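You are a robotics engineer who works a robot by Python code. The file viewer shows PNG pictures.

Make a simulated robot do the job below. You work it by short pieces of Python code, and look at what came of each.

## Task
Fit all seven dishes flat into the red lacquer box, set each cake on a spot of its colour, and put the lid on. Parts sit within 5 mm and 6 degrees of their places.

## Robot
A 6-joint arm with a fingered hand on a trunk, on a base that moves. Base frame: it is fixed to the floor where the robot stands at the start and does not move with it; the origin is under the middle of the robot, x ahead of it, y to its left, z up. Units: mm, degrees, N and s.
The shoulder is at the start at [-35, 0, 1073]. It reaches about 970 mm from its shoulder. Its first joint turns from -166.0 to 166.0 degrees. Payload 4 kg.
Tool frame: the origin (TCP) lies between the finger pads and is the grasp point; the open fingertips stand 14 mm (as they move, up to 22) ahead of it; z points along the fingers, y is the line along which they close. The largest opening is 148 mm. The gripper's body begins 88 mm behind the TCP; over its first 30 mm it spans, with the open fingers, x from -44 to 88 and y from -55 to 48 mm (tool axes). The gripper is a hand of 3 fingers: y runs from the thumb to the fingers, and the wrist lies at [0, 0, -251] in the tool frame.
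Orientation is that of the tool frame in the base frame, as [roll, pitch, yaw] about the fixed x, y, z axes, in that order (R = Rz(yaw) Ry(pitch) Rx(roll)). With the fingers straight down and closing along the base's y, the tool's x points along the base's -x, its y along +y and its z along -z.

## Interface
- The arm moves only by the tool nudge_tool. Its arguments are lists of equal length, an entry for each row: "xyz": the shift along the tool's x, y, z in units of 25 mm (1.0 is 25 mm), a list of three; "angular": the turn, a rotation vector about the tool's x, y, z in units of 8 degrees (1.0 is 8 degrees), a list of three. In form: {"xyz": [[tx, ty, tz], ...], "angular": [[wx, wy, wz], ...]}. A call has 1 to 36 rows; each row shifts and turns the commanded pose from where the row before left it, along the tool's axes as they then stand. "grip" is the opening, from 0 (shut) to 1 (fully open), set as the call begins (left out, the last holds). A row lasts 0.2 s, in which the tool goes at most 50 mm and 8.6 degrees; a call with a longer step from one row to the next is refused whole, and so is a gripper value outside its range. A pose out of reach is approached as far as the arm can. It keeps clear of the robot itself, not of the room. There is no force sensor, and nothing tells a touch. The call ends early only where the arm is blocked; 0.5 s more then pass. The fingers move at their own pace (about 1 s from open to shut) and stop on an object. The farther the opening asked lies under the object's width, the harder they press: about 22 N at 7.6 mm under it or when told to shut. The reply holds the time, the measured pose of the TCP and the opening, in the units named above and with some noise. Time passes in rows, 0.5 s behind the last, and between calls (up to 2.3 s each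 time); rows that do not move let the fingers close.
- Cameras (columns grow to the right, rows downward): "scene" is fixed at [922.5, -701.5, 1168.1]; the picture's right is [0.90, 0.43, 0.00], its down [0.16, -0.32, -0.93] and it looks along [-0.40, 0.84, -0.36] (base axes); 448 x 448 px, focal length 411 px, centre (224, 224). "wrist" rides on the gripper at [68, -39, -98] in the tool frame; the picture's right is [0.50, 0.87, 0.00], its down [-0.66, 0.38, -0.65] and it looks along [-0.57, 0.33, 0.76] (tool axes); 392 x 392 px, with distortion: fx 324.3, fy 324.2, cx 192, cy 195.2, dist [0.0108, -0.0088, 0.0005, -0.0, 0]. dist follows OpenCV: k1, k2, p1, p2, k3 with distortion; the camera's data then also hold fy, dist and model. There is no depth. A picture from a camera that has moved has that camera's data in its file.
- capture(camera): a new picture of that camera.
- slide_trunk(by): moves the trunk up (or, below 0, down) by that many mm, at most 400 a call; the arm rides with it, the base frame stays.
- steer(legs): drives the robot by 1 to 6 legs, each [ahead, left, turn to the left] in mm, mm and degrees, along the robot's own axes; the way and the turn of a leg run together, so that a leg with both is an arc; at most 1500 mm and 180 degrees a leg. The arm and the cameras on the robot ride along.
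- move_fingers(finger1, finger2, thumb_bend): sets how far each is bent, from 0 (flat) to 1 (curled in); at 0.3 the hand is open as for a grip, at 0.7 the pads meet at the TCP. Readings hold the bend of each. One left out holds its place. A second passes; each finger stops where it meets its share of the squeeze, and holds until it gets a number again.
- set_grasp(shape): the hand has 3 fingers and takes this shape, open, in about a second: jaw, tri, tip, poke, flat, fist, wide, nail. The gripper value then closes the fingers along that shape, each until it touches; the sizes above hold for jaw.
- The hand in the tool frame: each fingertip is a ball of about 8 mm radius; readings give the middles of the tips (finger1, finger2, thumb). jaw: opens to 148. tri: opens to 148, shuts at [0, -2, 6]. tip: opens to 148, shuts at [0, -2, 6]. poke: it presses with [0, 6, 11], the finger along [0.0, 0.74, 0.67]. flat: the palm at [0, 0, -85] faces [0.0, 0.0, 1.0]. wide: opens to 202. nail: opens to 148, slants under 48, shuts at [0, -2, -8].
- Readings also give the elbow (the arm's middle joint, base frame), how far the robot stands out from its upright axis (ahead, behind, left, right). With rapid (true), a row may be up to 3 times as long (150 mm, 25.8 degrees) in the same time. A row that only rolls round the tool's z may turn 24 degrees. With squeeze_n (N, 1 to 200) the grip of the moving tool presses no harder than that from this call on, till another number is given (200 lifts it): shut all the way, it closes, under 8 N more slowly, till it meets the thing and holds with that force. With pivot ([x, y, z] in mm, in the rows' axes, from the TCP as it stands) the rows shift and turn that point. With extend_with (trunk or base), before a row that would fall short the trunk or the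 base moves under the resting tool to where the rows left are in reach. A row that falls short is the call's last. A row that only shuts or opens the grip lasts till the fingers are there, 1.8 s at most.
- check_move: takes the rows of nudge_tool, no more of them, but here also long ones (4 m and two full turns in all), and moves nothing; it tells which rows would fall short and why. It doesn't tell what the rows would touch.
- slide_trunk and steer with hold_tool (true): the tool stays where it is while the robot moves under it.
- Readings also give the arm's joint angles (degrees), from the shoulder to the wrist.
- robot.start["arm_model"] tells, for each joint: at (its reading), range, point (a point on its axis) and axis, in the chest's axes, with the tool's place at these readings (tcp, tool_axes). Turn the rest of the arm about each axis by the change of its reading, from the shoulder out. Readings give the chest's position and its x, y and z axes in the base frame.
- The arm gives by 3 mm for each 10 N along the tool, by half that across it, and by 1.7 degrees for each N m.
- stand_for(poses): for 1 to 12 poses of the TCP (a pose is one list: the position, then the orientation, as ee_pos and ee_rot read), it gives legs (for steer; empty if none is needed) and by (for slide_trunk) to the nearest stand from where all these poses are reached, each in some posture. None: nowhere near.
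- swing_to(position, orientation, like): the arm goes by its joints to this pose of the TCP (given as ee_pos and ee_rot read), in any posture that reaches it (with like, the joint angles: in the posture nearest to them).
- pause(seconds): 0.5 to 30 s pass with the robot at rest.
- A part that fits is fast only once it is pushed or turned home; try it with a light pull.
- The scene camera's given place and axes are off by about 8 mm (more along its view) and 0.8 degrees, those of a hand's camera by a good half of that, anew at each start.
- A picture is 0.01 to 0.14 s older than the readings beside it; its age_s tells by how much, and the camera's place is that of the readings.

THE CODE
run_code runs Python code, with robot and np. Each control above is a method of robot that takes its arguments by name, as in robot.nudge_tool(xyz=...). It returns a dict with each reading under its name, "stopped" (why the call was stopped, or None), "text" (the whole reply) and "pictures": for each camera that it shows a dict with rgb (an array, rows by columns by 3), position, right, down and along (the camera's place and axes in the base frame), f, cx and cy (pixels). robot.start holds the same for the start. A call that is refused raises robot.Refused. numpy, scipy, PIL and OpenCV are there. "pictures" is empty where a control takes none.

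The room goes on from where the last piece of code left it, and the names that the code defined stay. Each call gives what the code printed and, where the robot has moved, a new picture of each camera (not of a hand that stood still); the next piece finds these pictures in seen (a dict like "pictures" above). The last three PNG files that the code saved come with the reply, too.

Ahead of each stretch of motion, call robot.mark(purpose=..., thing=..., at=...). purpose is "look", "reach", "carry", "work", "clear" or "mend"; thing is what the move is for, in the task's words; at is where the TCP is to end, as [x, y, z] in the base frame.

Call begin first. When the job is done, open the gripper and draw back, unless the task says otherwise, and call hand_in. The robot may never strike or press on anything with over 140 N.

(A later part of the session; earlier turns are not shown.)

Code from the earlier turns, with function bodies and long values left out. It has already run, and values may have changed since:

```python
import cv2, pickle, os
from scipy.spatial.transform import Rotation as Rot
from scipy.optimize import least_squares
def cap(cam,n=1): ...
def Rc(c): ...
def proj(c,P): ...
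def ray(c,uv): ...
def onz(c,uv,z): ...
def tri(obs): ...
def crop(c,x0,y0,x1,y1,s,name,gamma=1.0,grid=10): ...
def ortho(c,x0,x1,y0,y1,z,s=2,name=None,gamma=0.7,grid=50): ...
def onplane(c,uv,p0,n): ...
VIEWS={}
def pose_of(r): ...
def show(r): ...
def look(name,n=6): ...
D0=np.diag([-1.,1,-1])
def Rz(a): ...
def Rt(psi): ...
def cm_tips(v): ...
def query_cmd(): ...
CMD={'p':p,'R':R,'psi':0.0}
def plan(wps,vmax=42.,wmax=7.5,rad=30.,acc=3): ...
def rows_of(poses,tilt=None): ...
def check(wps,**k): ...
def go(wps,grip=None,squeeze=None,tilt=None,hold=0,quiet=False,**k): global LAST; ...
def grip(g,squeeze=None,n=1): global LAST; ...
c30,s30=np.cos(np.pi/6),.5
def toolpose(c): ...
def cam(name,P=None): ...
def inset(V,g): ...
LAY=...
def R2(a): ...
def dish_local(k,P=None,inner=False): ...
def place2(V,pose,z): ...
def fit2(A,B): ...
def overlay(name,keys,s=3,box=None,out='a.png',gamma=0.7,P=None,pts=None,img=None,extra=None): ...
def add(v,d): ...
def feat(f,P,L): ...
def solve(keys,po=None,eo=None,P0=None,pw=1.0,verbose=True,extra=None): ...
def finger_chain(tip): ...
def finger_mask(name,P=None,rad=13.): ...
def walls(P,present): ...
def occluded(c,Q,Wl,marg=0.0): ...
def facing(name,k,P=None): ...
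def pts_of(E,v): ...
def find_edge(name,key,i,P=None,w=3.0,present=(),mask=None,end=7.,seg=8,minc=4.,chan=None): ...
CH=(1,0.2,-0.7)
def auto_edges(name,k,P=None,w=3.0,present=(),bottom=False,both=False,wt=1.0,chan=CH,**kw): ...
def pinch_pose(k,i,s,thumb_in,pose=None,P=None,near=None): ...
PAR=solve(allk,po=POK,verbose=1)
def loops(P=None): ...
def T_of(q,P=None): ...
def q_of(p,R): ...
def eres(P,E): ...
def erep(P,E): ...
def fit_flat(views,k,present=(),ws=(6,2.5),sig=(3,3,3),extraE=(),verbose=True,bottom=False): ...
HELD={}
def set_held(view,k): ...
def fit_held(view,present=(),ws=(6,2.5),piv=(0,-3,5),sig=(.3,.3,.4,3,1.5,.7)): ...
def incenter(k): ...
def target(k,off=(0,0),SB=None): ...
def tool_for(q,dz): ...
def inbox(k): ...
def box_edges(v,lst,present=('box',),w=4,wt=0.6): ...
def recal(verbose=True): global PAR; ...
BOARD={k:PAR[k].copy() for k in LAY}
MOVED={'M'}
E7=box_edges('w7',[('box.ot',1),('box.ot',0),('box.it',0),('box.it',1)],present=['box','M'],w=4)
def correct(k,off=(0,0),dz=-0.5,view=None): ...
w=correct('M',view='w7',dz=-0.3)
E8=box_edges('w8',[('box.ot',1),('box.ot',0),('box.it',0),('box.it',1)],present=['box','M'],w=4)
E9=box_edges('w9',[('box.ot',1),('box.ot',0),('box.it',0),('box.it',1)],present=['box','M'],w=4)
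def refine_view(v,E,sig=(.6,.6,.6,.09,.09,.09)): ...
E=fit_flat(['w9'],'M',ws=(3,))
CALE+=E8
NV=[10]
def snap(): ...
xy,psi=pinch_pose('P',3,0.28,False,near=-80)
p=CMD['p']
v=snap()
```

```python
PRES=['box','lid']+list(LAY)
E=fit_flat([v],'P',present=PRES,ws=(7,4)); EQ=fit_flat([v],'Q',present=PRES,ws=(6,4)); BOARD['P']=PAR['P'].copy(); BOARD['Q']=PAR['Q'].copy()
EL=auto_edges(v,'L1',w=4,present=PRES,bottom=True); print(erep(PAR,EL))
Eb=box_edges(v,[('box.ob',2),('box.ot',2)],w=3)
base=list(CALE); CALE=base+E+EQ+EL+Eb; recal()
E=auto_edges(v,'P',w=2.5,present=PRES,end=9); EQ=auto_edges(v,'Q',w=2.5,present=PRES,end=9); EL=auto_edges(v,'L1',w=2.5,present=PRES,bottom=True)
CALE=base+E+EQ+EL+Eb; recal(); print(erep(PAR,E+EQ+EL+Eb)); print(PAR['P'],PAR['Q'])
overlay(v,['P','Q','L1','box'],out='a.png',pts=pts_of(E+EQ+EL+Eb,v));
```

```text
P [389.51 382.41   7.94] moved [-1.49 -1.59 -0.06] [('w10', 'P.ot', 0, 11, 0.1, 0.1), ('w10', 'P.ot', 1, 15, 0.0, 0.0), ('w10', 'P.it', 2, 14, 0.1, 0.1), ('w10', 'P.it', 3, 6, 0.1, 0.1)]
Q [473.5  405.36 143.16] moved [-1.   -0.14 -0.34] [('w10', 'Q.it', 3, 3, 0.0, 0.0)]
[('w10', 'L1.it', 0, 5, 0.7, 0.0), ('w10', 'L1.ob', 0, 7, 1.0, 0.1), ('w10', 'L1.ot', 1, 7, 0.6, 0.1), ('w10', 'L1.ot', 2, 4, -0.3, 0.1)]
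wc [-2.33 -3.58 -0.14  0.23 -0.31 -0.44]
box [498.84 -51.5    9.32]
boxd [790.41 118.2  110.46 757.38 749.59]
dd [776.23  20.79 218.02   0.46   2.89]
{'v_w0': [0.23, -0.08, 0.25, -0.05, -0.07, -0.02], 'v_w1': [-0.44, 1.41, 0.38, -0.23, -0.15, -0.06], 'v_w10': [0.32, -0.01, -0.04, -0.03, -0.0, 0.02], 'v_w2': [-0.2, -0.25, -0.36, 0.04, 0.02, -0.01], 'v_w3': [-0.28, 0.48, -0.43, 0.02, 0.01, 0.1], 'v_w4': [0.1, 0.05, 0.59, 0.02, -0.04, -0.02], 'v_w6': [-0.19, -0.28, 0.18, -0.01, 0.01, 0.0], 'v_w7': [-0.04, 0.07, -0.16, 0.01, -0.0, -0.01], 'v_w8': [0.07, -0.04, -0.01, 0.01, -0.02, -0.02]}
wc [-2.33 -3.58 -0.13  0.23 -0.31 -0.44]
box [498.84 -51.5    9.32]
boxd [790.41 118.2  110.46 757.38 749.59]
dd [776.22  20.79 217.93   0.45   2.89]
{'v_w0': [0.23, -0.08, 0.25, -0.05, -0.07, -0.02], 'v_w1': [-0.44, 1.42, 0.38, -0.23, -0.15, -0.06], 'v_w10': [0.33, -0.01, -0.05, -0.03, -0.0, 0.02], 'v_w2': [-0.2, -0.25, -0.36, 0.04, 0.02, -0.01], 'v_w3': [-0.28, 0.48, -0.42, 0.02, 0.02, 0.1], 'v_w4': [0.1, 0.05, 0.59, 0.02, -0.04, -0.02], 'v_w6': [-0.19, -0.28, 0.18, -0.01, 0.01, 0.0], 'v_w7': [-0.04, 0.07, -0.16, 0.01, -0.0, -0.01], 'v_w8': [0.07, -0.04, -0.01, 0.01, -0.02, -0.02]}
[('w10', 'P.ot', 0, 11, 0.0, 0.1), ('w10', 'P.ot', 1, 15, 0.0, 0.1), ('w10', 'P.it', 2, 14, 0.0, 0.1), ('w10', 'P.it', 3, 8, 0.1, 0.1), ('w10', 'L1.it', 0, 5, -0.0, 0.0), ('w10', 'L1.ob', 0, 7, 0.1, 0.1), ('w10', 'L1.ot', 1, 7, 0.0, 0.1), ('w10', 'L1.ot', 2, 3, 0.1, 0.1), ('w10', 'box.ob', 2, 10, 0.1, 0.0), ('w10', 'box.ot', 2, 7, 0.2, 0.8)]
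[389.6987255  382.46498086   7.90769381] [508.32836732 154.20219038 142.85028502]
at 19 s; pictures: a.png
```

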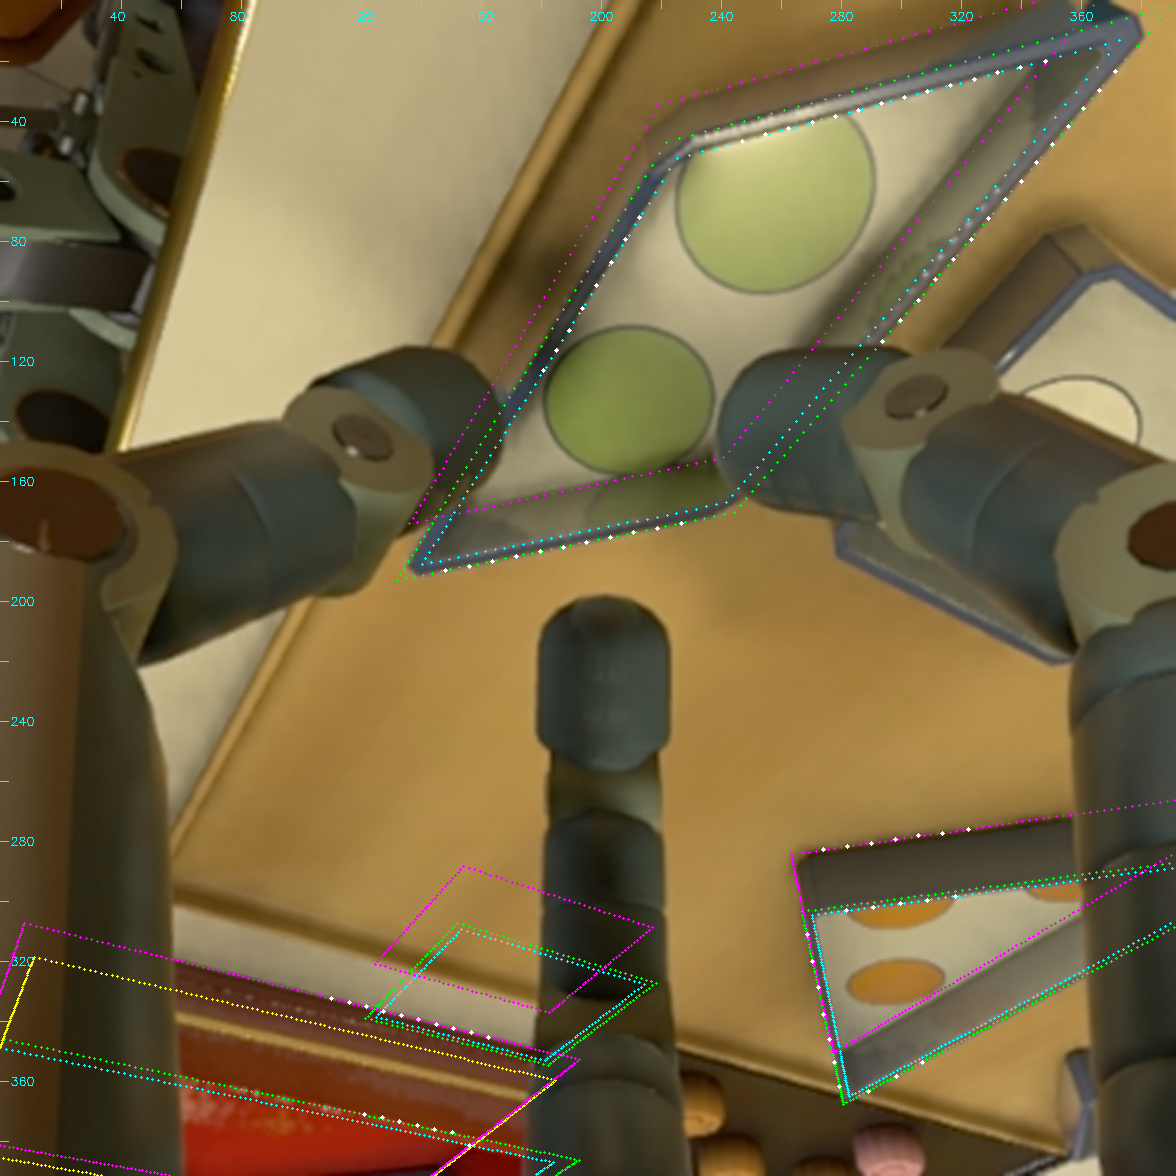

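```python
PAR['Q']=np.array([475.,404.5,143.2]); BOARD['Q']=PAR['Q'].copy(); CALE=[e for e in CALE if not e[1].startswith('Q')]
ZP=776.3
def pinch(k,i,s,thumb_in,present):
    xy,psi=pinch_pose(k,i,s,thumb_in); print('pinch at',xy,psi)
    r=go([(xy[0],xy[1],800,psi,30),(xy[0],xy[1],ZP,psi,14)],rad=8)
    v=snap(); E=fit_flat([v],k,present=present,ws=(6,2.5)); c=cam(v)
    xy2,psi2=pinch_pose(k,i,s,thumb_in); o=c['toolR'].T@(np.r_[xy2,ZP]-c['toolp']); print('wall offset in tool',o.round(2),round(psi2-psi,2))
    return v,E,o
v,E,o=pinch('P',3,0.28,False,PRES)
overlay(v,['P'],out='b.png',pts=pts_of(E,v))
if abs(o[1])<2.5:
    r=grip(0.0); v2=snap(); MOVED.add('P'); E=fit_flat([v2],'P',ws=(7,2.5)); set_held(v2,'P'); overlay(v2,['P'],out='a.png',pts=pts_of(E,v2))
```

```text
pinch at [368.38353081 376.37407415] -82.0923061873213
t 20.6 rows 6 stopped None pos [369.5 375.2 773.6] err [ 1.1 -1.2 -2.7] rot err [ 0.11 -0.09 -0.21] open 33.1 q [-58.0, 35.8, 0.0, 116.6, -20.6, 23.7, 68.5]
view w11
P [391.34 382.84   8.32] moved [1.64 0.38 0.41] [('w11', 'P.ot', 0, 6, 0.4, 0.1), ('w11', 'P.ot', 1, 5, 0.5, 0.1), ('w11', 'P.it', 2, 14, 0.1, 0.3), ('w11', 'P.it', 3, 12, 0.4, 0.4)]
wall offset in tool [ 0.26  0.66 -0.21] 0.41
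t 23.3 grip: open 14.0 tips [[5.8, -1.6, 3.9], [-5.4, -2.5, 4.2], [-0.5, -18.4, 4.1]] err [-0.3 -1.7 -0.4] [-0.03  0.2   0.09] None
view w12
P [391.34 382.84   8.32] moved [0. 0. 0.] []
held at [ 3.24 25.61 -0.75]
at 23 s; pictures: scene, wrist, b.png, a.png
```

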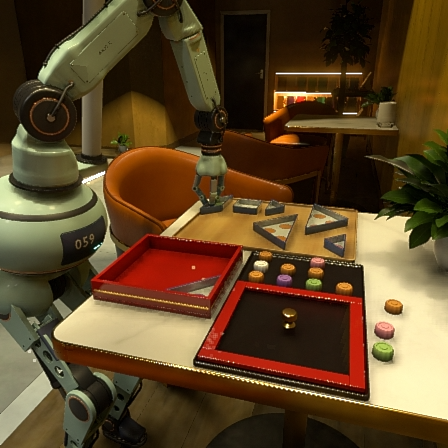

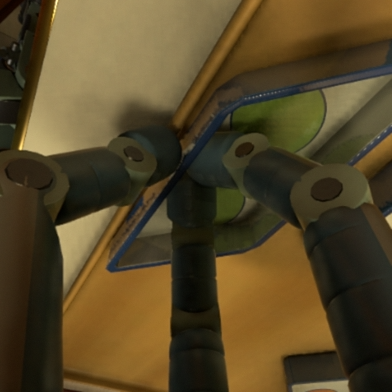

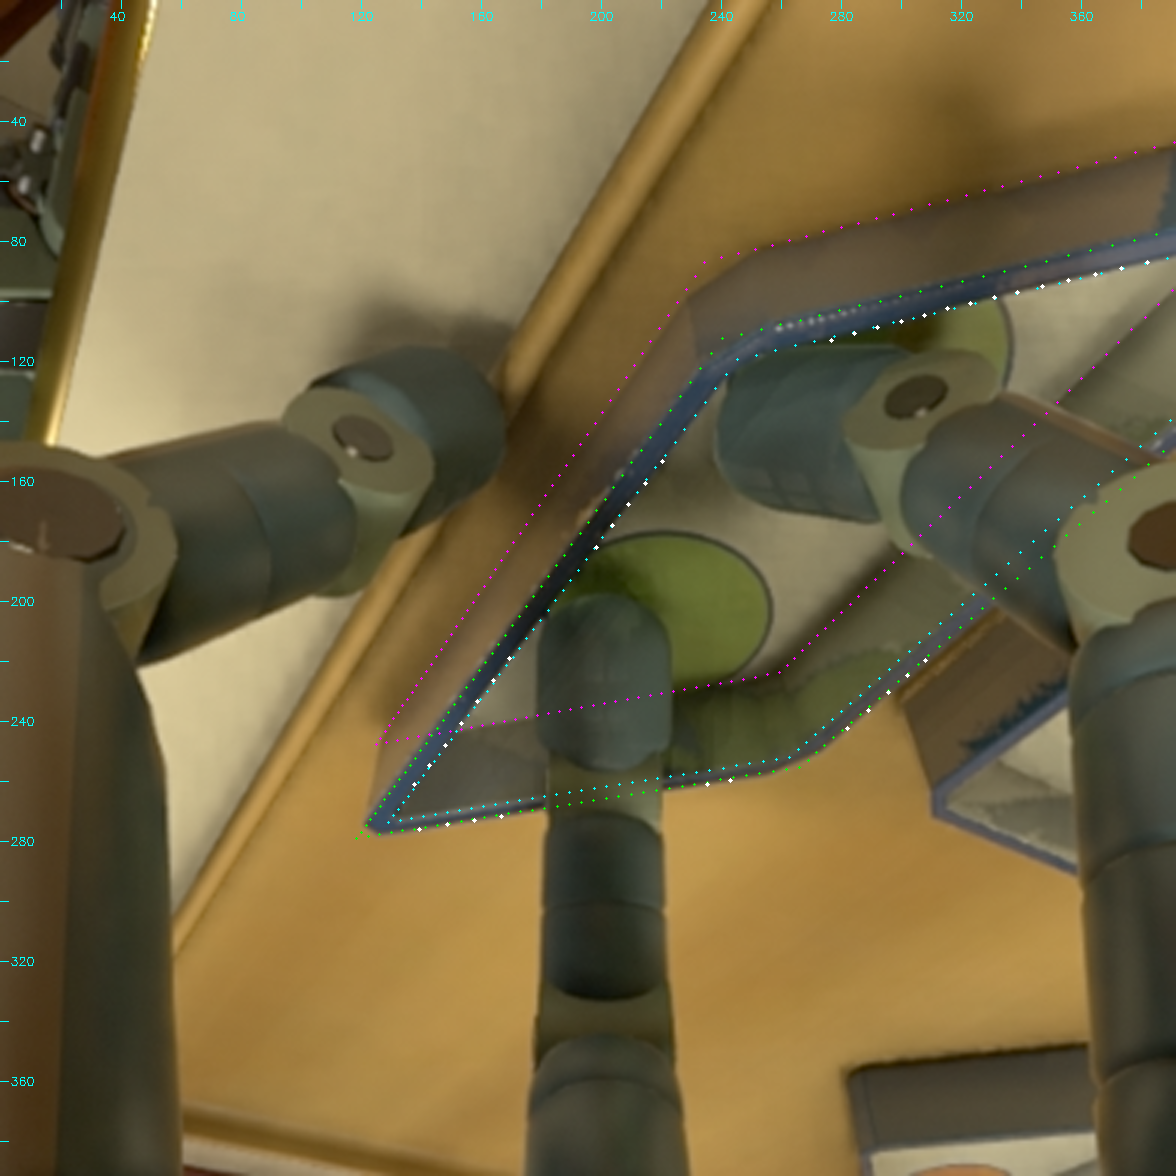

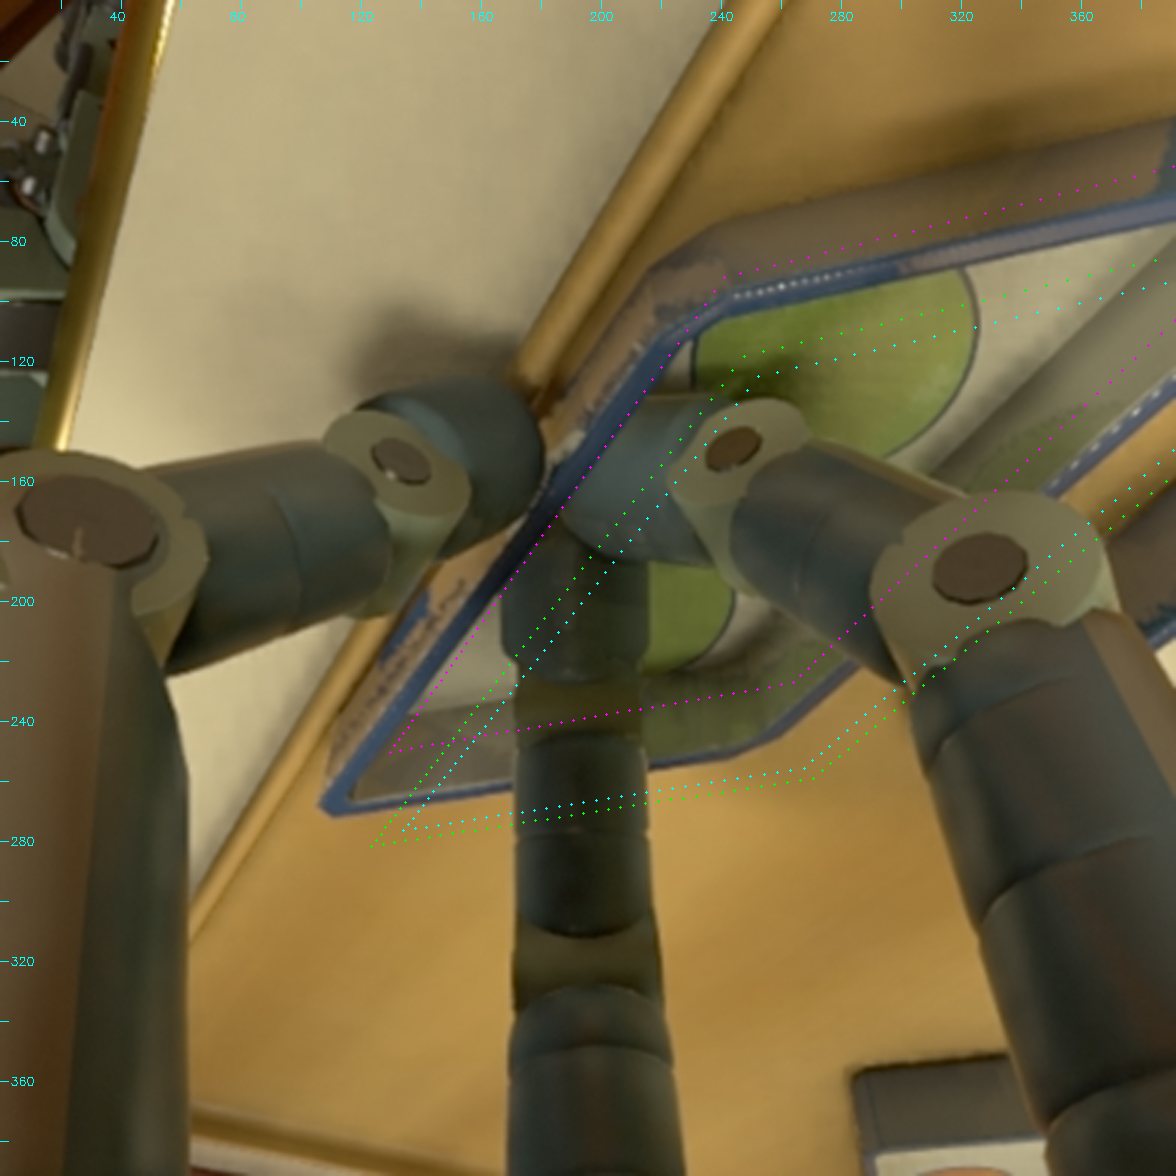

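```python
c=cam(v2); PAR['P'][:2]+= (c['toolR']@np.array([0,-7,0]))[:2]
E=fit_flat([v2],'P',ws=(8,4,2.5),sig=(6,6,4)); set_held(v2,'P'); E=fit_held(v2,piv=(0,-10,4))
print(r['text'])
print(toolpose(VIEWS['w11'])[0]-CMD['p'],toolpose(VIEWS['w12'])[0]-CMD['p'])
overlay(v2,['P'],out='a.png',pts=pts_of(E,v2)); Sx=cap('scene',6); crop(Sx,180,160,260,225,12,'b.png',0.7);
```

```text
P [381.49 382.7    6.91] moved [-2.91  0.82 -1.41] [('w12', 'P.ot', 1, 5, 0.0, 0.0), ('w12', 'P.it', 2, 10, -0.0, 0.0)]
held at [ 4.45 15.83 -0.71]
slip [ 0.02 -0.02  0.02  0.1   0.16 -0.03] pose [381.48 382.72   6.94 776.17   0.14   0.12] [('w12', 'P.ot', 1, 6, 0.1, 0.1), ('w12', 'P.it', 2, 10, -0.0, 0.0)]
time_s: 23.3
ee_pos: [368.1, 374.7, 775.9]
ee_rot: [-179.8, 0.0, 98.0]
opening: 14.0
shape: jaw
bend: [0.72, 0.72, 0.63]
fingertips: [[5.8, -1.6, 3.9], [-5.4, -2.5, 4.2], [-0.5, -18.4, 4.1]]
joint angles: [-58.0, 35.8, 0.0, 116.7, -20.3, 23.7, 68.3]
elbow: [315.3, 212.0, 1326.4]
joints allow a turn about the tool's z of: [100.0, -240.0]
trunk travel left (down, up): [-225.0, 92.0]
robot x, y, heading: [173.7, 1.7, -0.5]
stands out: [260.0, 303.0, 464.0, 260.0]
chest position: [106.4, -1.1, 1076.9]
chest axes: [[0.9858, -0.0037, -0.1682], [0.0038, 1.0, 0.0001], [0.1682, -0.0007, 0.9858]]
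[ 1.06553898 -0.12311678 -0.20551819] [-1.96480664 -0.25401134 -0.73538404]
at 23 s; pictures: a.png, b.png
```

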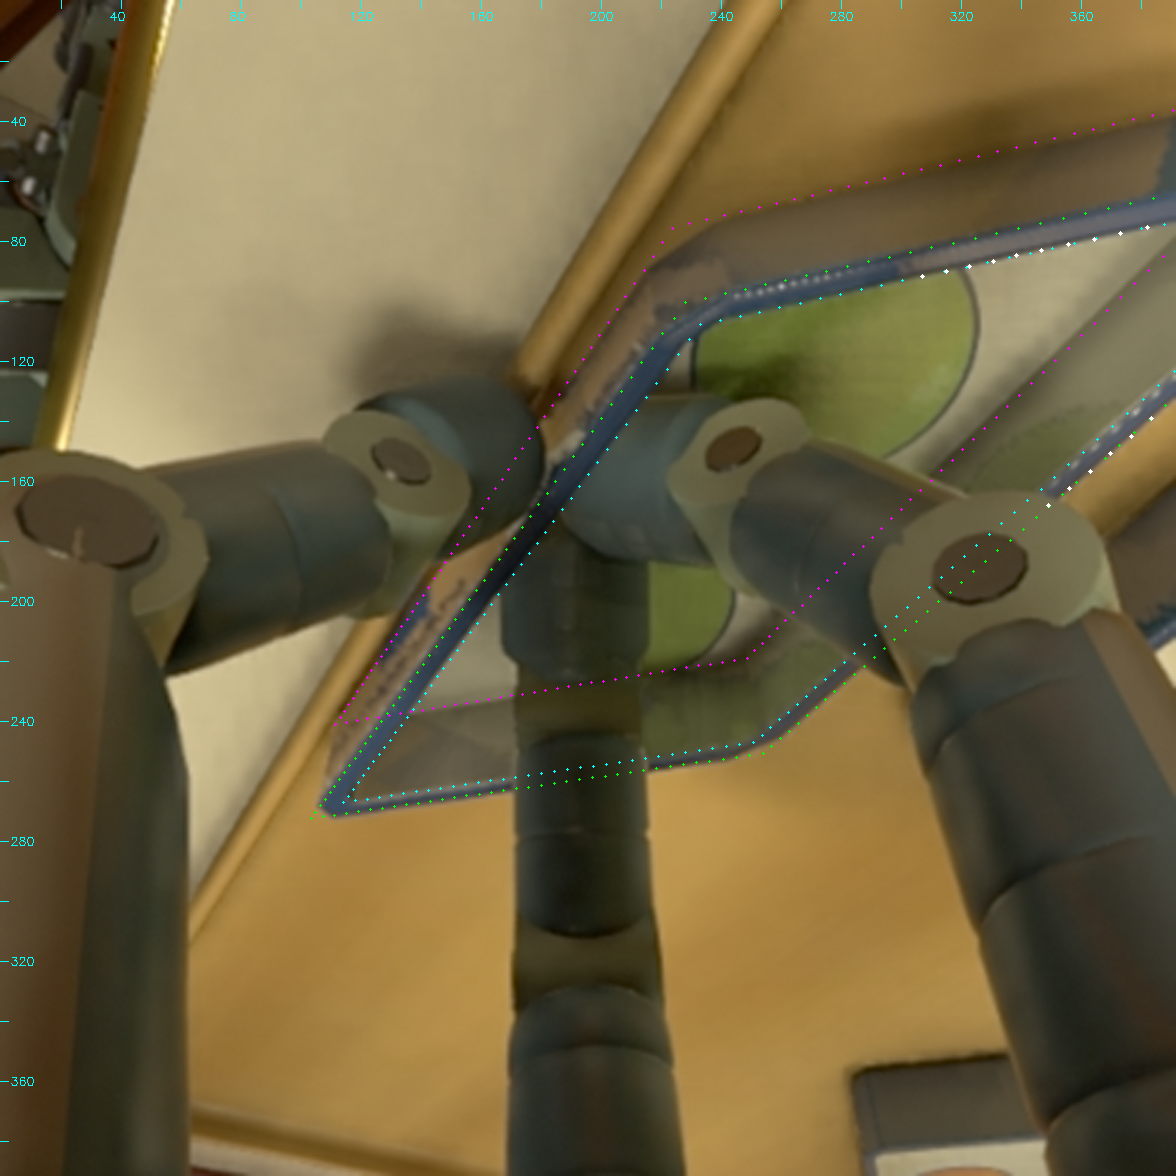

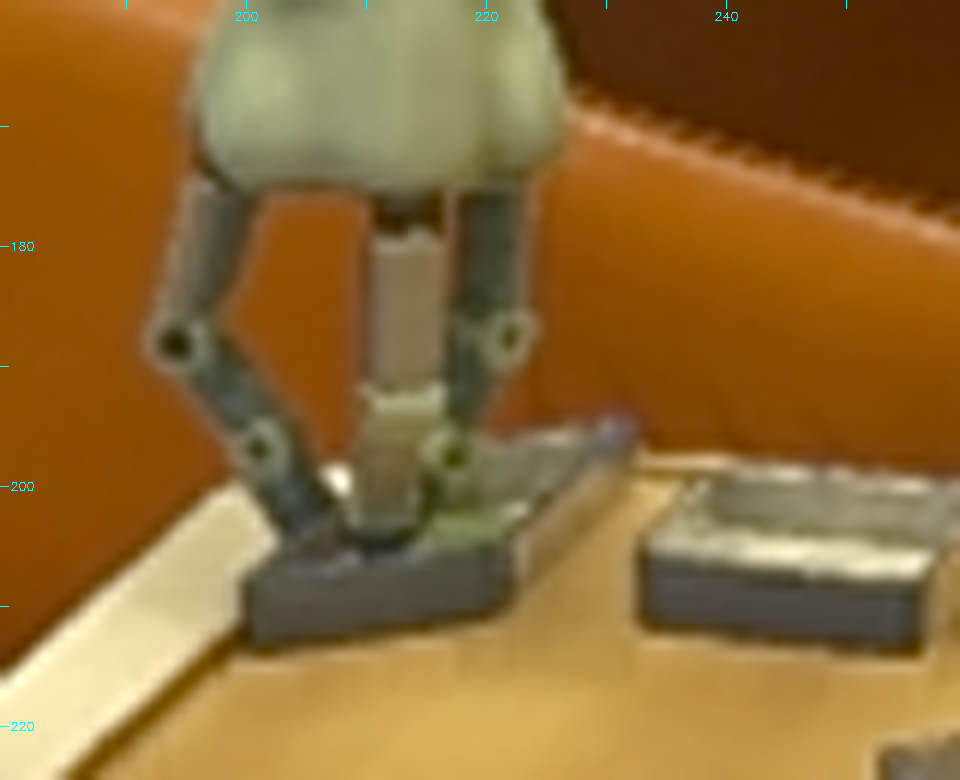

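```python
UF=np.array([[c30,s30,0],[-c30,s30,0],[0,-1,0]])
def finger_chain(tip,j):
    tip=np.array(tip,float); u=UF[j]; ez=np.array([0,0,1.]); r=tip@u; lat=tip-r*u-tip[2]*ez
    b=np.array([34.,-87]); t=np.array([r,tip[2]]); d=np.linalg.norm(t-b); l1,l2=51,54.5; d=min(d,l1+l2-1e-3)
    a=np.arctan2(t[0]-b[0],t[1]-b[1])+np.arccos((l1*l1+d*d-l2*l2)/(2*l1*d))
    jn=b+l1*np.array([np.sin(a),np.cos(a)])
    return [u*q[0]+ez*q[1]+lat*f for q,f in ((b,0),(jn,.5),(t,1))]
def finger_mask(name,P=None,rad=12.):
    c=cam(name,P); m=np.zeros(c['rgb'].shape[:2],np.uint8)
    if name=='scene': return m
    for j,tip in enumerate(c['tips'] if 'tips' in c else robot.start['fingertips']):
        ch=finger_chain(tip,j)
        for a,b in zip(ch[:-1],ch[1:]):
            for s in np.linspace(0,1,25):
                Q=c['toolp']+c['toolR']@(a+(b-a)*s); dep=(Q-c['position'])@c['along']
                if dep<25: continue
                q=Rc(c)@(Q-c['position']); u=q[:2]/q[2]*c['f']+[c['cx'],c['cy']]
                cv2.circle(m,(int(u[0]),int(u[1])),int(rad*c['f']/dep*(np.linalg.norm(q)/q[2])**0.5),1,-1)
    return m
PAR['P']=PAR['P'][:3].copy(); E=fit_flat([v2],'P',ws=(4,2.5)); set_held(v2,'P')
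robot.mark(purpose='carry',thing='parallelogram dish',at=list(tool_for(target('P'),0)[:3]))
p=CMD['p']
r=go([(p[0]+2,p[1],p[2]+25,CMD['psi'],10)]); print(r['fingertips'])
v=snap(); m=finger_mask(v); img=VIEWS[v]['rgb'].copy(); img[(cv2.morphologyEx(m,cv2.MORPH_GRADIENT,np.ones((2,2)))>0)]=[255,0,0]
E=fit_held(v,piv=(0,-10,4),ws=(8,4,2.5),sig=(1,4,1,3,2,2))
overlay(v,['P'],out='a.png',pts=pts_of(E,v),img=img);
```

```text
P [381.27 382.4    6.88] moved [-0.21 -0.32 -0.06] [('w12', 'P.ot', 0, 6, 0.6, 0.1), ('w12', 'P.ot', 1, 6, 0.5, 0.2), ('w12', 'P.it', 2, 16, 0.0, 0.0), ('w12', 'P.it', 3, 8, 0.2, 0.1)]
held at [ 4.18 15.57 -0.71]
t 24.7 rows 5 stopped None pos [369.6 376.  801. ] err [-0.8 -0.4 -0.3] rot err [0.09 0.11 0.09] open 11.7 q [-58.3, 32.4, 0.0, 116.7, -18.4, 26.7, 66.3]
[[4.4, -1.5, 4.5], [-4.6, -0.8, 3.8], [-0.4, -15.4, 2.4]]
view w13
slip [-0.25  1.85 -0.07  9.04 -0.95 -0.59] pose [387.69 384.73   7.46 798.46  -2.05   8.65] [('w13', 'P.ot', 0, 6, 0.0, 0.1), ('w13', 'P.ot', 1, 7, 0.0, 0.0), ('w13', 'P.it', 2, 15, 0.0, 0.0), ('w13', 'P.it', 3, 8, 0.0, 0.1)]
at 25 s; pictures: scene, wrist, a.png
```

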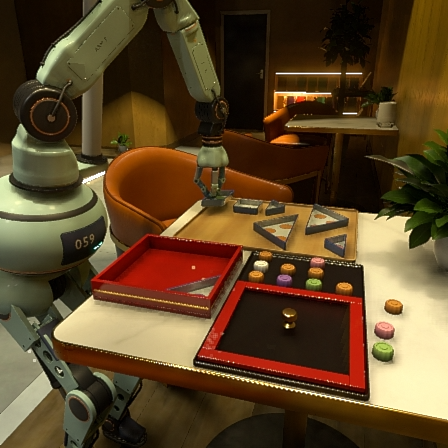

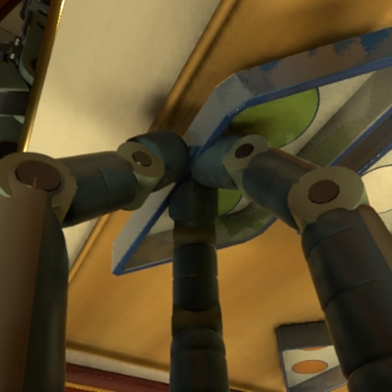

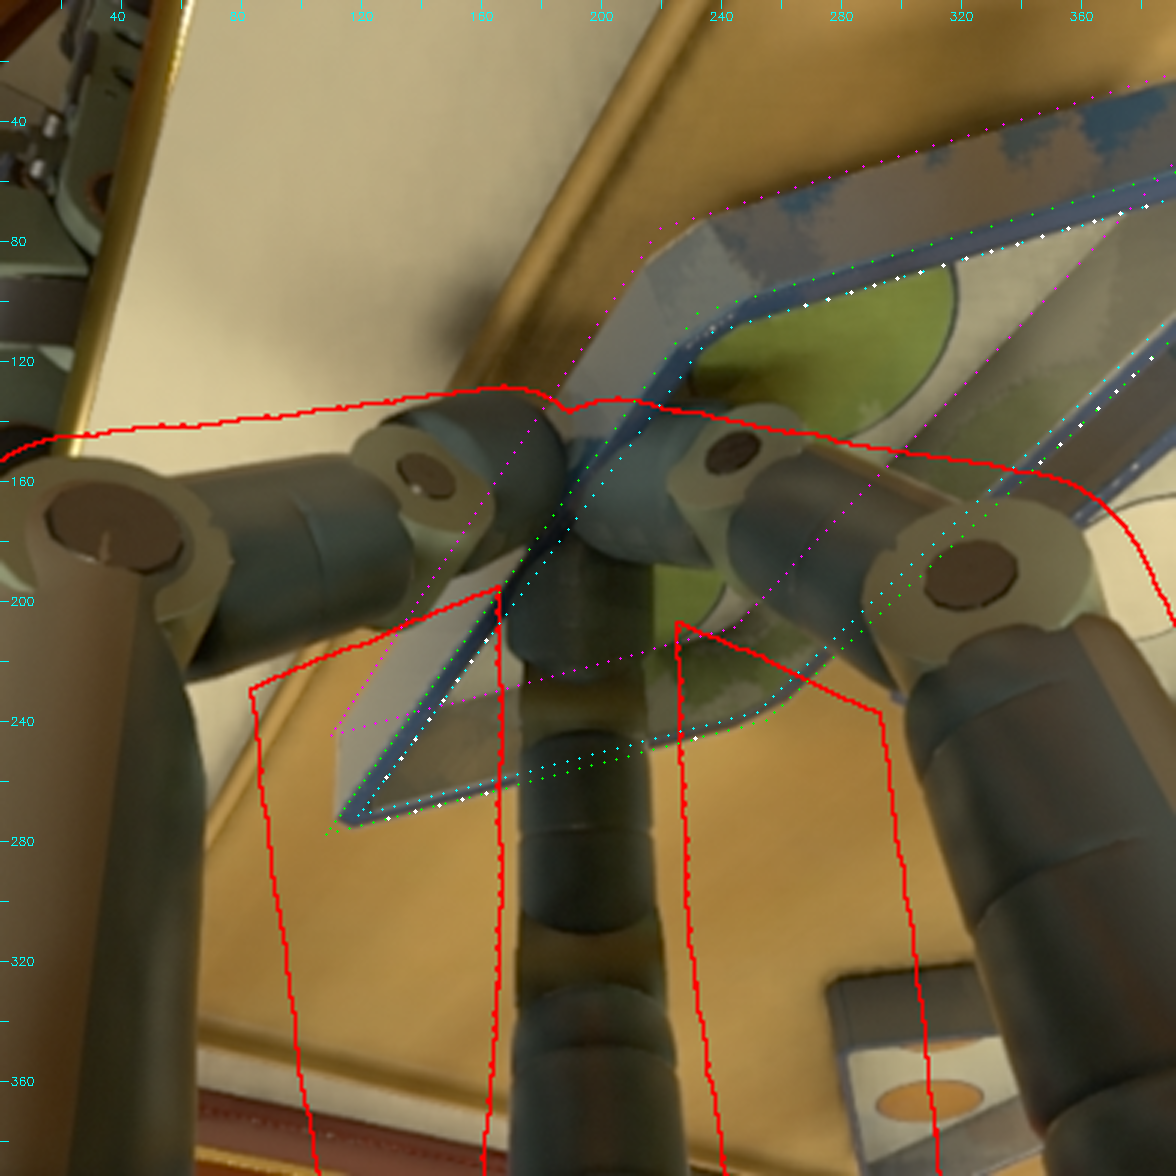

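```python
def tool_for(q,dz,level=True):
    ztop=PAR['boxd'][3]+PAR['dd'][1]+dz
    Rtool=Rz(q[2])@HELD['R'].T
    u=q_of(np.zeros(3),Rtool@D0); psi=(u[2]+260)%360-260
    if psi>85: psi-=360
    tilt=np.r_[u[4:],0] if level else np.zeros(3)
    Rtool=Rot.from_rotvec(np.radians(tilt)).as_matrix()@Rt(psi)
    return np.r_[np.r_[q[:2],ztop]-Rtool@HELD['p'],psi],tilt
w,tilt=tool_for(target('P',(-5,0)),42); print(w,tilt)
p=CMD['p']
r=go([(p[0]+5,p[1]-10,835,CMD['psi'],25),(w[0],w[1],w[2]+14,w[3],40),tuple(w)+(20,)],rad=25,tilt=tilt); print(r['fingertips'])
v=snap()
E=fit_held(v,piv=(0,-8,4),ws=(8,4,2.5),sig=(1,2,1,3,2,2))
Eb=box_edges(v,[('box.ot',1),('box.ot',0),('box.it',0),('box.it',1),('box.it',2)],present=['box','M','P'],w=5); refine_view(v,Eb); E=fit_held(v,ws=(2.5,)); print('in box',inbox('P'))
overlay(v,['P','M','box'],out='a.png',pts=pts_of(E+Eb,v));
```

```text
[554.08091306 -18.92681334 820.68162602 -80.27009134] [ 2.54407393 -8.50608131  0.        ]
t 28.0 rows 15 stopped None pos [553.3 -20.1 820.2] err [-0.8 -1.2 -0.5] rot err [-0.08  0.1  -0.21] open 11.7 q [4.4, 20.6, 0.0, 128.7, 16.7, 13.5, -30.0]
[[4.4, -1.5, 4.5], [-4.6, -0.8, 3.8], [-0.4, -15.4, 2.4]]
view w14
slip [-0.01 -0.02 -0.17  0.86 -0.11 -0.2 ] pose [569.99 -11.1    9.28 819.63  -0.33   1.07] [('w14', 'P.ot', 0, 6, -0.0, 0.0), ('w14', 'P.ot', 1, 7, 0.1, 0.4), ('w14', 'P.it', 2, 16, -0.0, 0.1), ('w14', 'P.it', 3, 4, -0.0, 0.1)]
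view [-0.02  0.15 -0.31  0.02  0.01  0.01] [('w14', 'box.ot', 0, 12, 0.1, 1.5), ('w14', 'box.it', 0, 11, -0.1, 0.1)]
slip [ 0.01 -0.01 -0.02  0.02  0.    0.01] pose [569.96 -10.94   9.28 819.33  -0.31   1.11] [('w14', 'P.ot', 0, 6, -0.0, 0.0), ('w14', 'P.ot', 1, 7, 0.1, 0.4), ('w14', 'P.it', 2, 16, -0.0, 0.1), ('w14', 'P.it', 3, 4, -0.0, 0.1)]
in box [-6.1   0.9  -0.03]
at 28 s; pictures: scene, wrist, a.png
```

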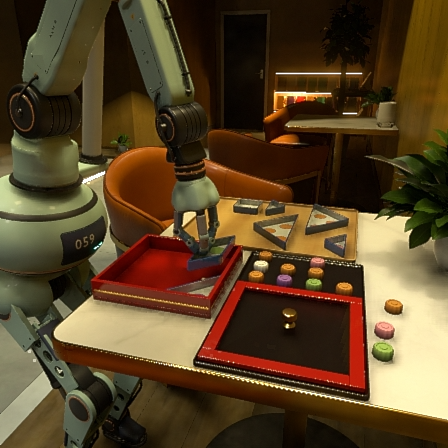

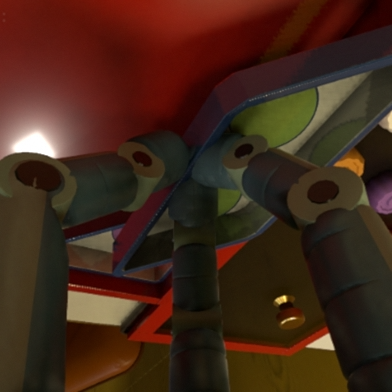

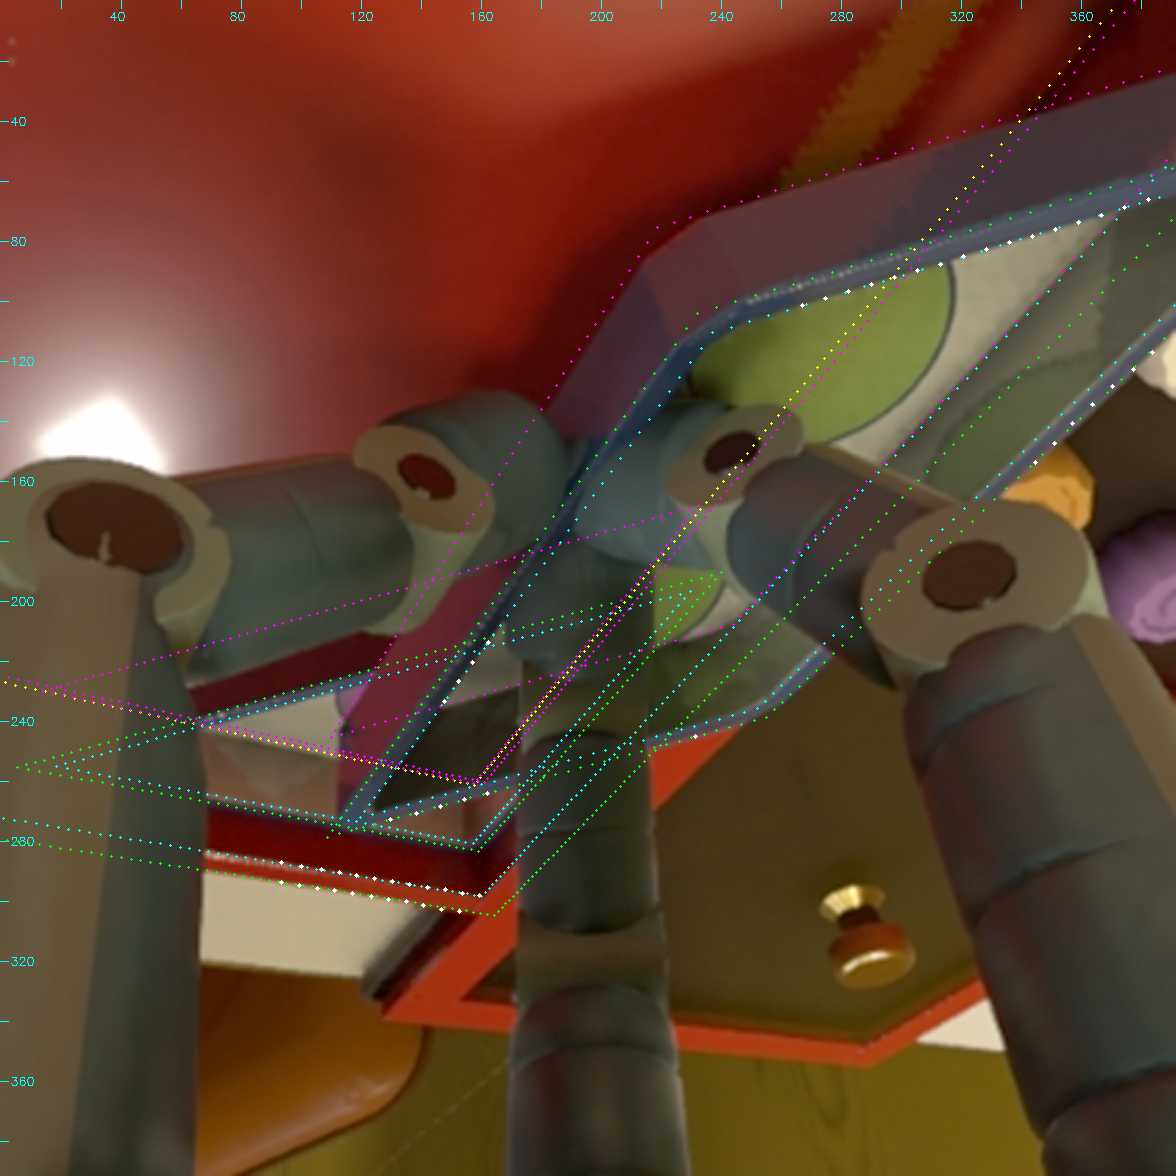

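```python
def measure_held(k,lst,present,piv=(0,-3,5),sig=(.5,.7,.5,3,1.5,1),ws=(6,2.5),out='a.png'):
    v=snap(); E=fit_held(v,piv=piv,ws=ws,sig=sig)
    Eb=box_edges(v,lst,present=present,w=5); refine_view(v,Eb)
    Eb=box_edges(v,lst,present=present,w=2.5); refine_view(v,Eb)
    c=cam(v); PAR[k]=q_of(c['toolp']+c['toolR']@HELD['p'],c['toolR']@HELD['R'])
    L=loops()[k+'.ob']; print('in box',inbox(k),'tilt',PAR[k][4:].round(1),'foot',(L[:,2]-PAR['boxd'][3]).round(1))
    if out: overlay(v,present,out=out,pts=pts_of(E+Eb,v))
    return v
w,tilt=tool_for(target('P',(-2.5,0.5)),3); print(w,tilt)
r=go([tuple(w)+(14,)],tilt=tilt); TILT=tilt
v=measure_held('P',[('box.ot',1),('box.ot',0),('box.it',0),('box.it',1)],['box','M','P'],piv=(0,-8,4))
```

```text
[556.45043267 -18.06195665 781.61268718 -80.46338213] [ 2.80036917 -9.35899455  0.        ]
t 29.4 rows 5 stopped None pos [555.7 -19.8 781.3] err [-0.8 -1.7 -0.3] rot err [ 0.16  0.22 -0.03] open 11.7 q [4.6, 26.7, 0.0, 128.4, 34.3, 7.7, -47.9]
view w15
slip [-0.56 -0.06 -0.24 -1.02 -1.3  -0.1 ] pose [571.49 -11.61   9.18 781.4   -0.97  -0.96] [('w15', 'P.ot', 0, 3, 0.1, 0.0), ('w15', 'P.ot', 1, 7, 0.0, 0.2), ('w15', 'P.it', 2, 16, -0.0, 0.1), ('w15', 'P.it', 3, 8, 0.0, 0.5)]
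view [-0.33 -0.45 -0.51  0.05  0.05 -0.09] [('w15', 'box.ot', 1, 15, 2.7, 0.7), ('w15', 'box.ot', 0, 10, 0.1, 2.0), ('w15', 'box.it', 0, 7, -0.1, 0.1), ('w15', 'box.it', 1, 17, -1.0, 0.2)]
view [ 0.1   0.22 -0.39  0.02  0.01  0.02] [('w15', 'box.ot', 0, 8, 0.1, 0.2), ('w15', 'box.it', 0, 10, -0.1, 0.1), ('w15', 'box.it', 1, 17, 0.0, 0.1)]
in box [-4.56  0.19 -0.12] tilt [-1. -1.] foot [4.  3.7 1.7 2. ]
at 29 s; pictures: scene, wrist, a.png
```

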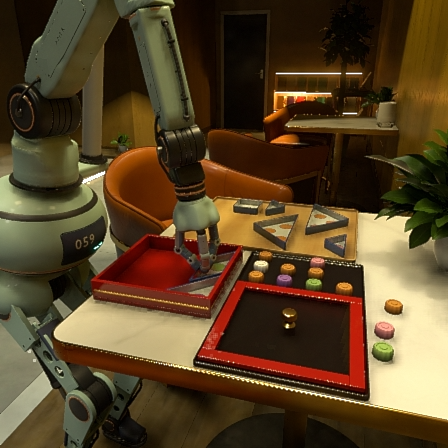

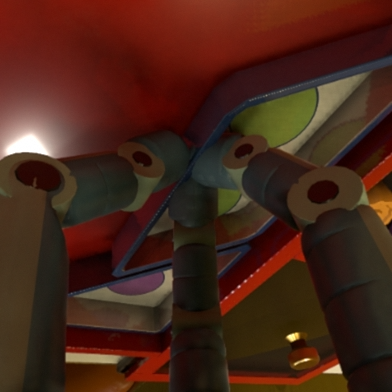

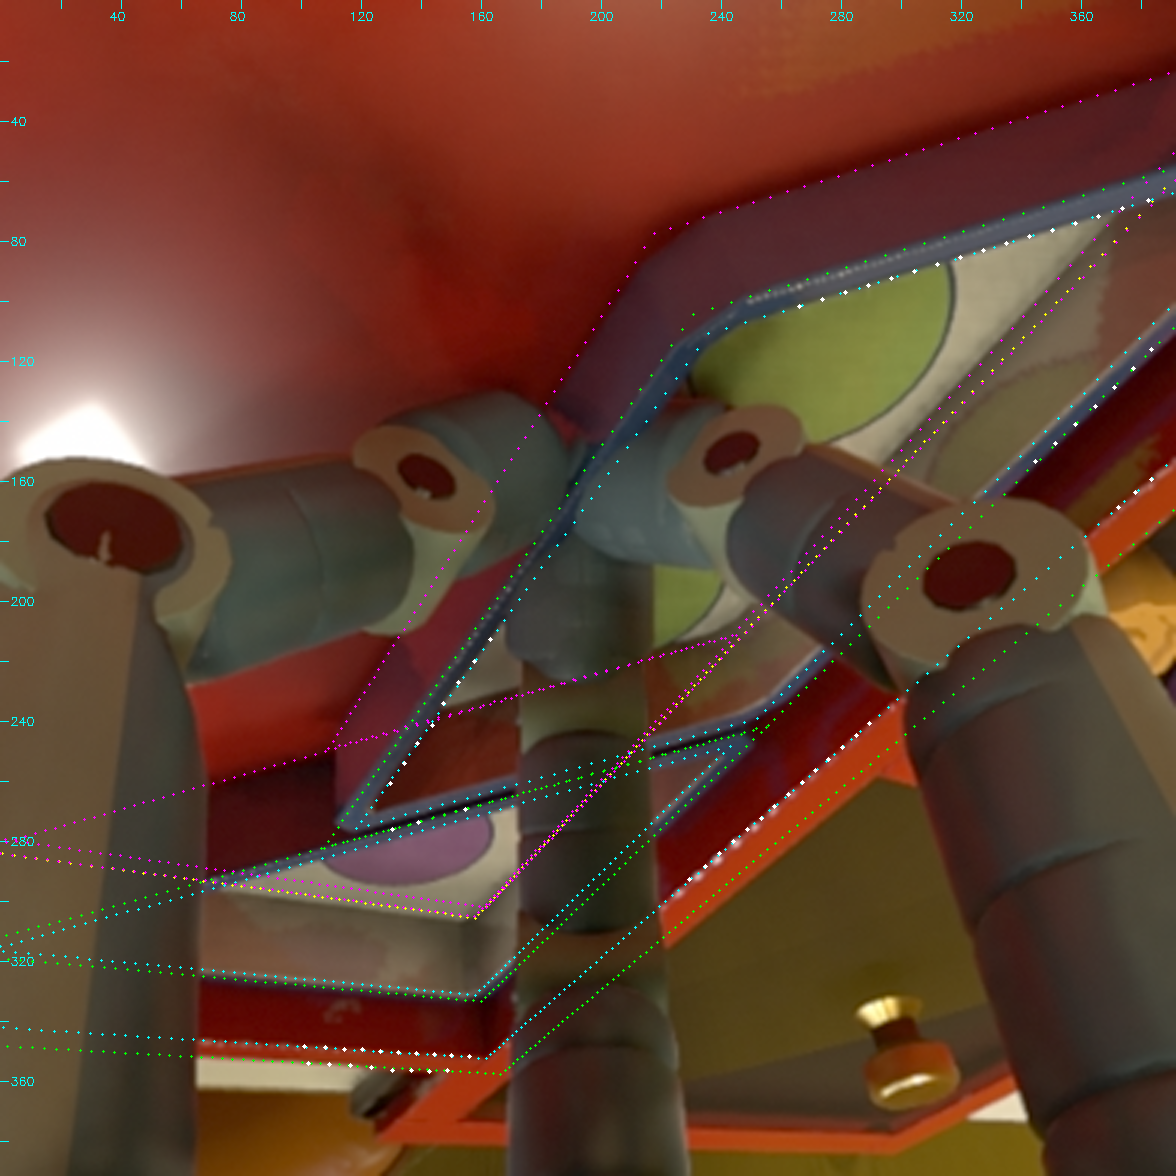

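```python
w=correct('P',off=(0,0.2),view=v,dz=0.0)
r=go([(w[0],w[1],w[2]+2,w[3],4),w+(3,)],rad=1,acc=2,tilt=TILT)
v=measure_held('P',[('box.ot',0),('box.it',0),('box.it',1)],['box','M','P'],piv=(0,-8,4),ws=(4,2))
```

```text
correction [4.52 0.71] -2.85 0.12
t 30.2 rows 3 stopped None pos [559.4 -17.5 778.7] err [-1.6 -0.2 -0.1] rot err [ 0.18  0.23 -0.16] open 11.8 q [4.3, 27.3, 0.0, 127.5, 32.6, 7.9, -45.9]
view w16
slip [-0.34 -0.46 -0.56 -1.75 -1.36 -0.29] pose [576.08 -11.17   9.21 780.8   -2.15  -2.89] [('w16', 'P.ot', 0, 6, 0.1, 0.1), ('w16', 'P.ot', 1, 7, 0.0, 0.4), ('w16', 'P.it', 2, 16, 0.0, 0.2), ('w16', 'P.it', 3, 8, 0.0, 0.6)]
view [-0.04  0.29 -0.87  0.04 -0.   -0.  ] [('w16', 'box.ot', 0, 9, 0.2, 2.1), ('w16', 'box.it', 0, 8, 0.1, 0.1), ('w16', 'box.it', 1, 17, 0.0, 0.1)]
view [ 0.09  0.36 -0.97  0.05  0.02  0.01] [('w16', 'box.ot', 0, 7, 0.1, 0.2), ('w16', 'box.it', 0, 8, -0.1, 0.1), ('w16', 'box.it', 1, 18, 0.0, 0.1)]
in box [ 0.05  0.02 -0.1 ] tilt [-2.1 -2.9] foot [ 4.1  4.1 -0.7 -0.7]
at 30 s; pictures: scene, wrist, a.png
```

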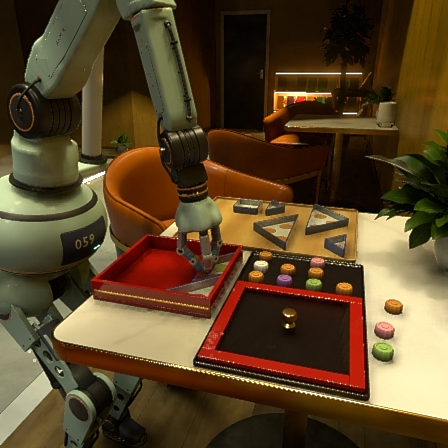

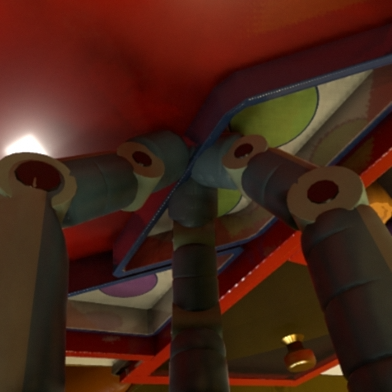

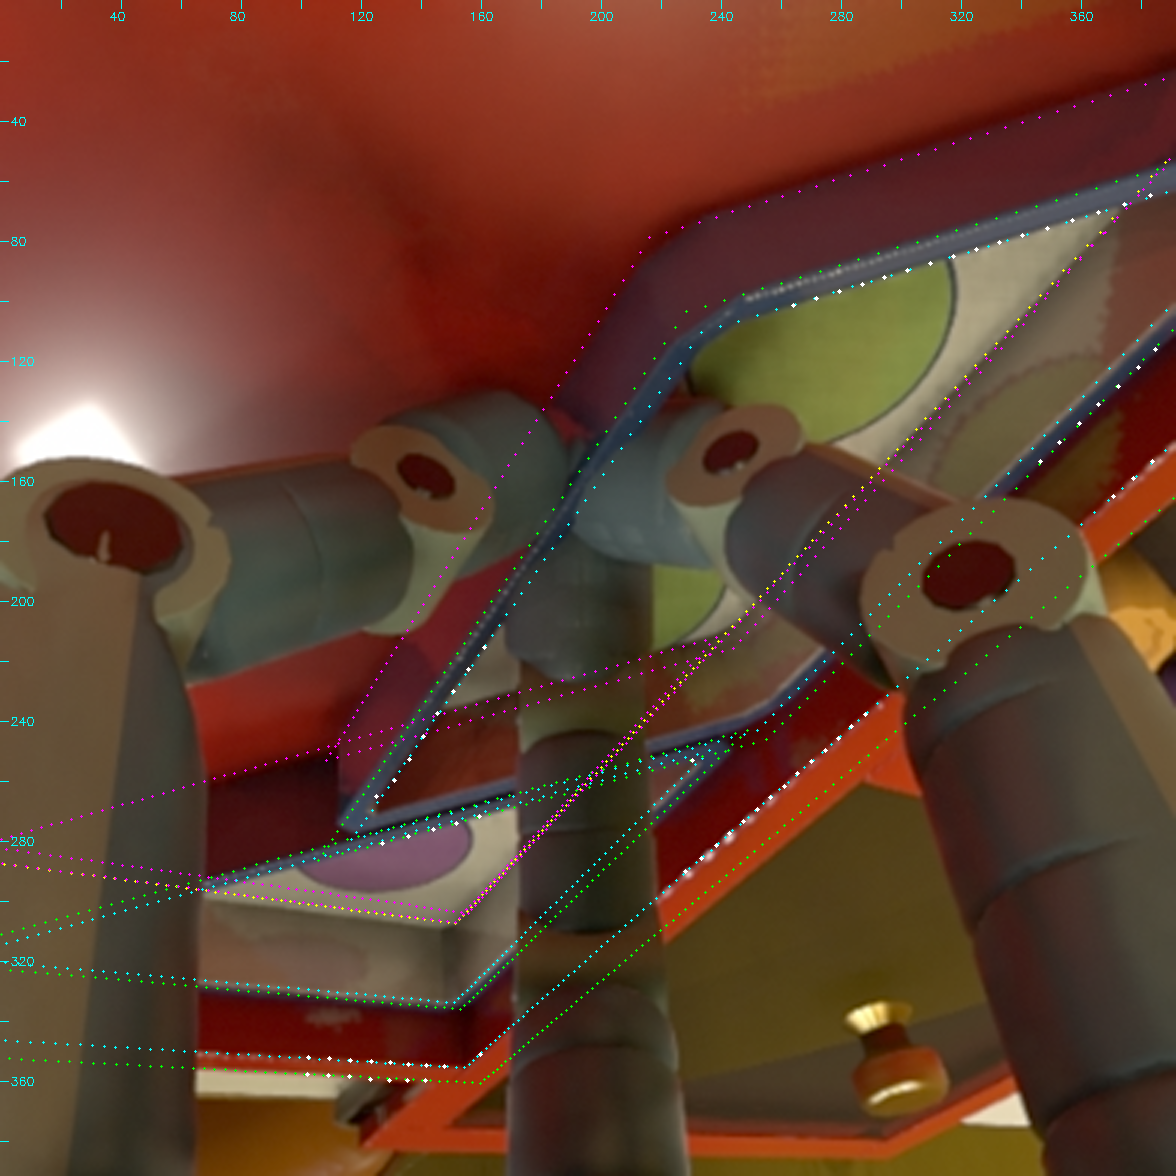

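```python
INNER={}
def auto_edges(name,k,P=None,w=3.0,present=(),bottom=False,both=False,wt=1.0,chan=CH,**kw):
    m=finger_mask(name,P); E=[]
    for i,f in enumerate(facing(name,k,P)):
        ks=['.it' if (f>-1.5 or i in INNER.get(k,())) else '.ot']
        if both: ks=['.it','.ot']
        if bottom and f>15: ks.append('.ob')
        for s in ks:
            uv=find_edge(name,k+s,i,P,w,present,m,chan=chan,**kw)
            if len(uv)>=2: E.append((name,k+s,i,uv,wt))
    return E
INNER['P']=(0,)
E=fit_held('w13',piv=(0,-8,4),ws=(8,4,2.5),sig=(2,2,2,5,5,2)); E=fit_held('w14',piv=(0,-8,4),ws=(3,2)); E=fit_held('w15',piv=(0,-8,4),ws=(3,2)); E=fit_held(v,piv=(0,-8,4),ws=(3,2))
print('in box',inbox('P'),(loops()['P.ob'][:,2]-PAR['boxd'][3]).round(1))
overlay(v,['P.ot','P.it','M.ot'],out='a.png',pts=pts_of(E,v),box=(60,180,300,330),s=6); crop(VIEWS[v],60,180,300,330,6,'b.png',0.55);
```

```text
slip [1.45 0.28 0.07 2.73 2.77 0.82] pose [387.42 385.11   7.22 798.99  -2.14   9.5 ] [('w13', 'P.it', 0, 4, 0.2, 0.5), ('w13', 'P.ot', 1, 7, 0.0, 0.0), ('w13', 'P.it', 2, 15, -0.0, 0.1), ('w13', 'P.it', 3, 8, -0.0, 0.2)]
slip [ 0.01  0.01 -0.    0.75 -0.19 -0.11] pose [569.68 -10.6    8.96 819.72  -0.47   1.81] [('w14', 'P.ot', 1, 7, 0.1, 0.4), ('w14', 'P.it', 2, 15, -0.0, 0.1), ('w14', 'P.it', 3, 4, -0.0, 0.1)]
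slip [-0.09  0.18  0.02 -0.16 -0.   -0.25] pose [571.53 -10.46   9.25 780.9   -0.02   0.8 ] [('w15', 'P.it', 0, 4, -0.1, 0.1), ('w15', 'P.ot', 1, 7, 0.0, 0.2), ('w15', 'P.it', 2, 16, -0.0, 0.1), ('w15', 'P.it', 3, 9, -0.3, 0.6)]
slip [-0.04 -0.09  0.09 -1.06  0.06 -0.53] pose [576.54  -9.42   9.77 778.94   0.06  -0.22] [('w16', 'P.it', 0, 4, -0.0, 0.0), ('w16', 'P.ot', 1, 7, -0.0, 0.1), ('w16', 'P.it', 2, 16, -0.0, 0.1), ('w16', 'P.it', 3, 7, 0.3, 0.5)]
in box [0.64 1.33 0.45] [0.6 0.9 0.9 0.7]
at 30 s; pictures: a.png, b.png
```

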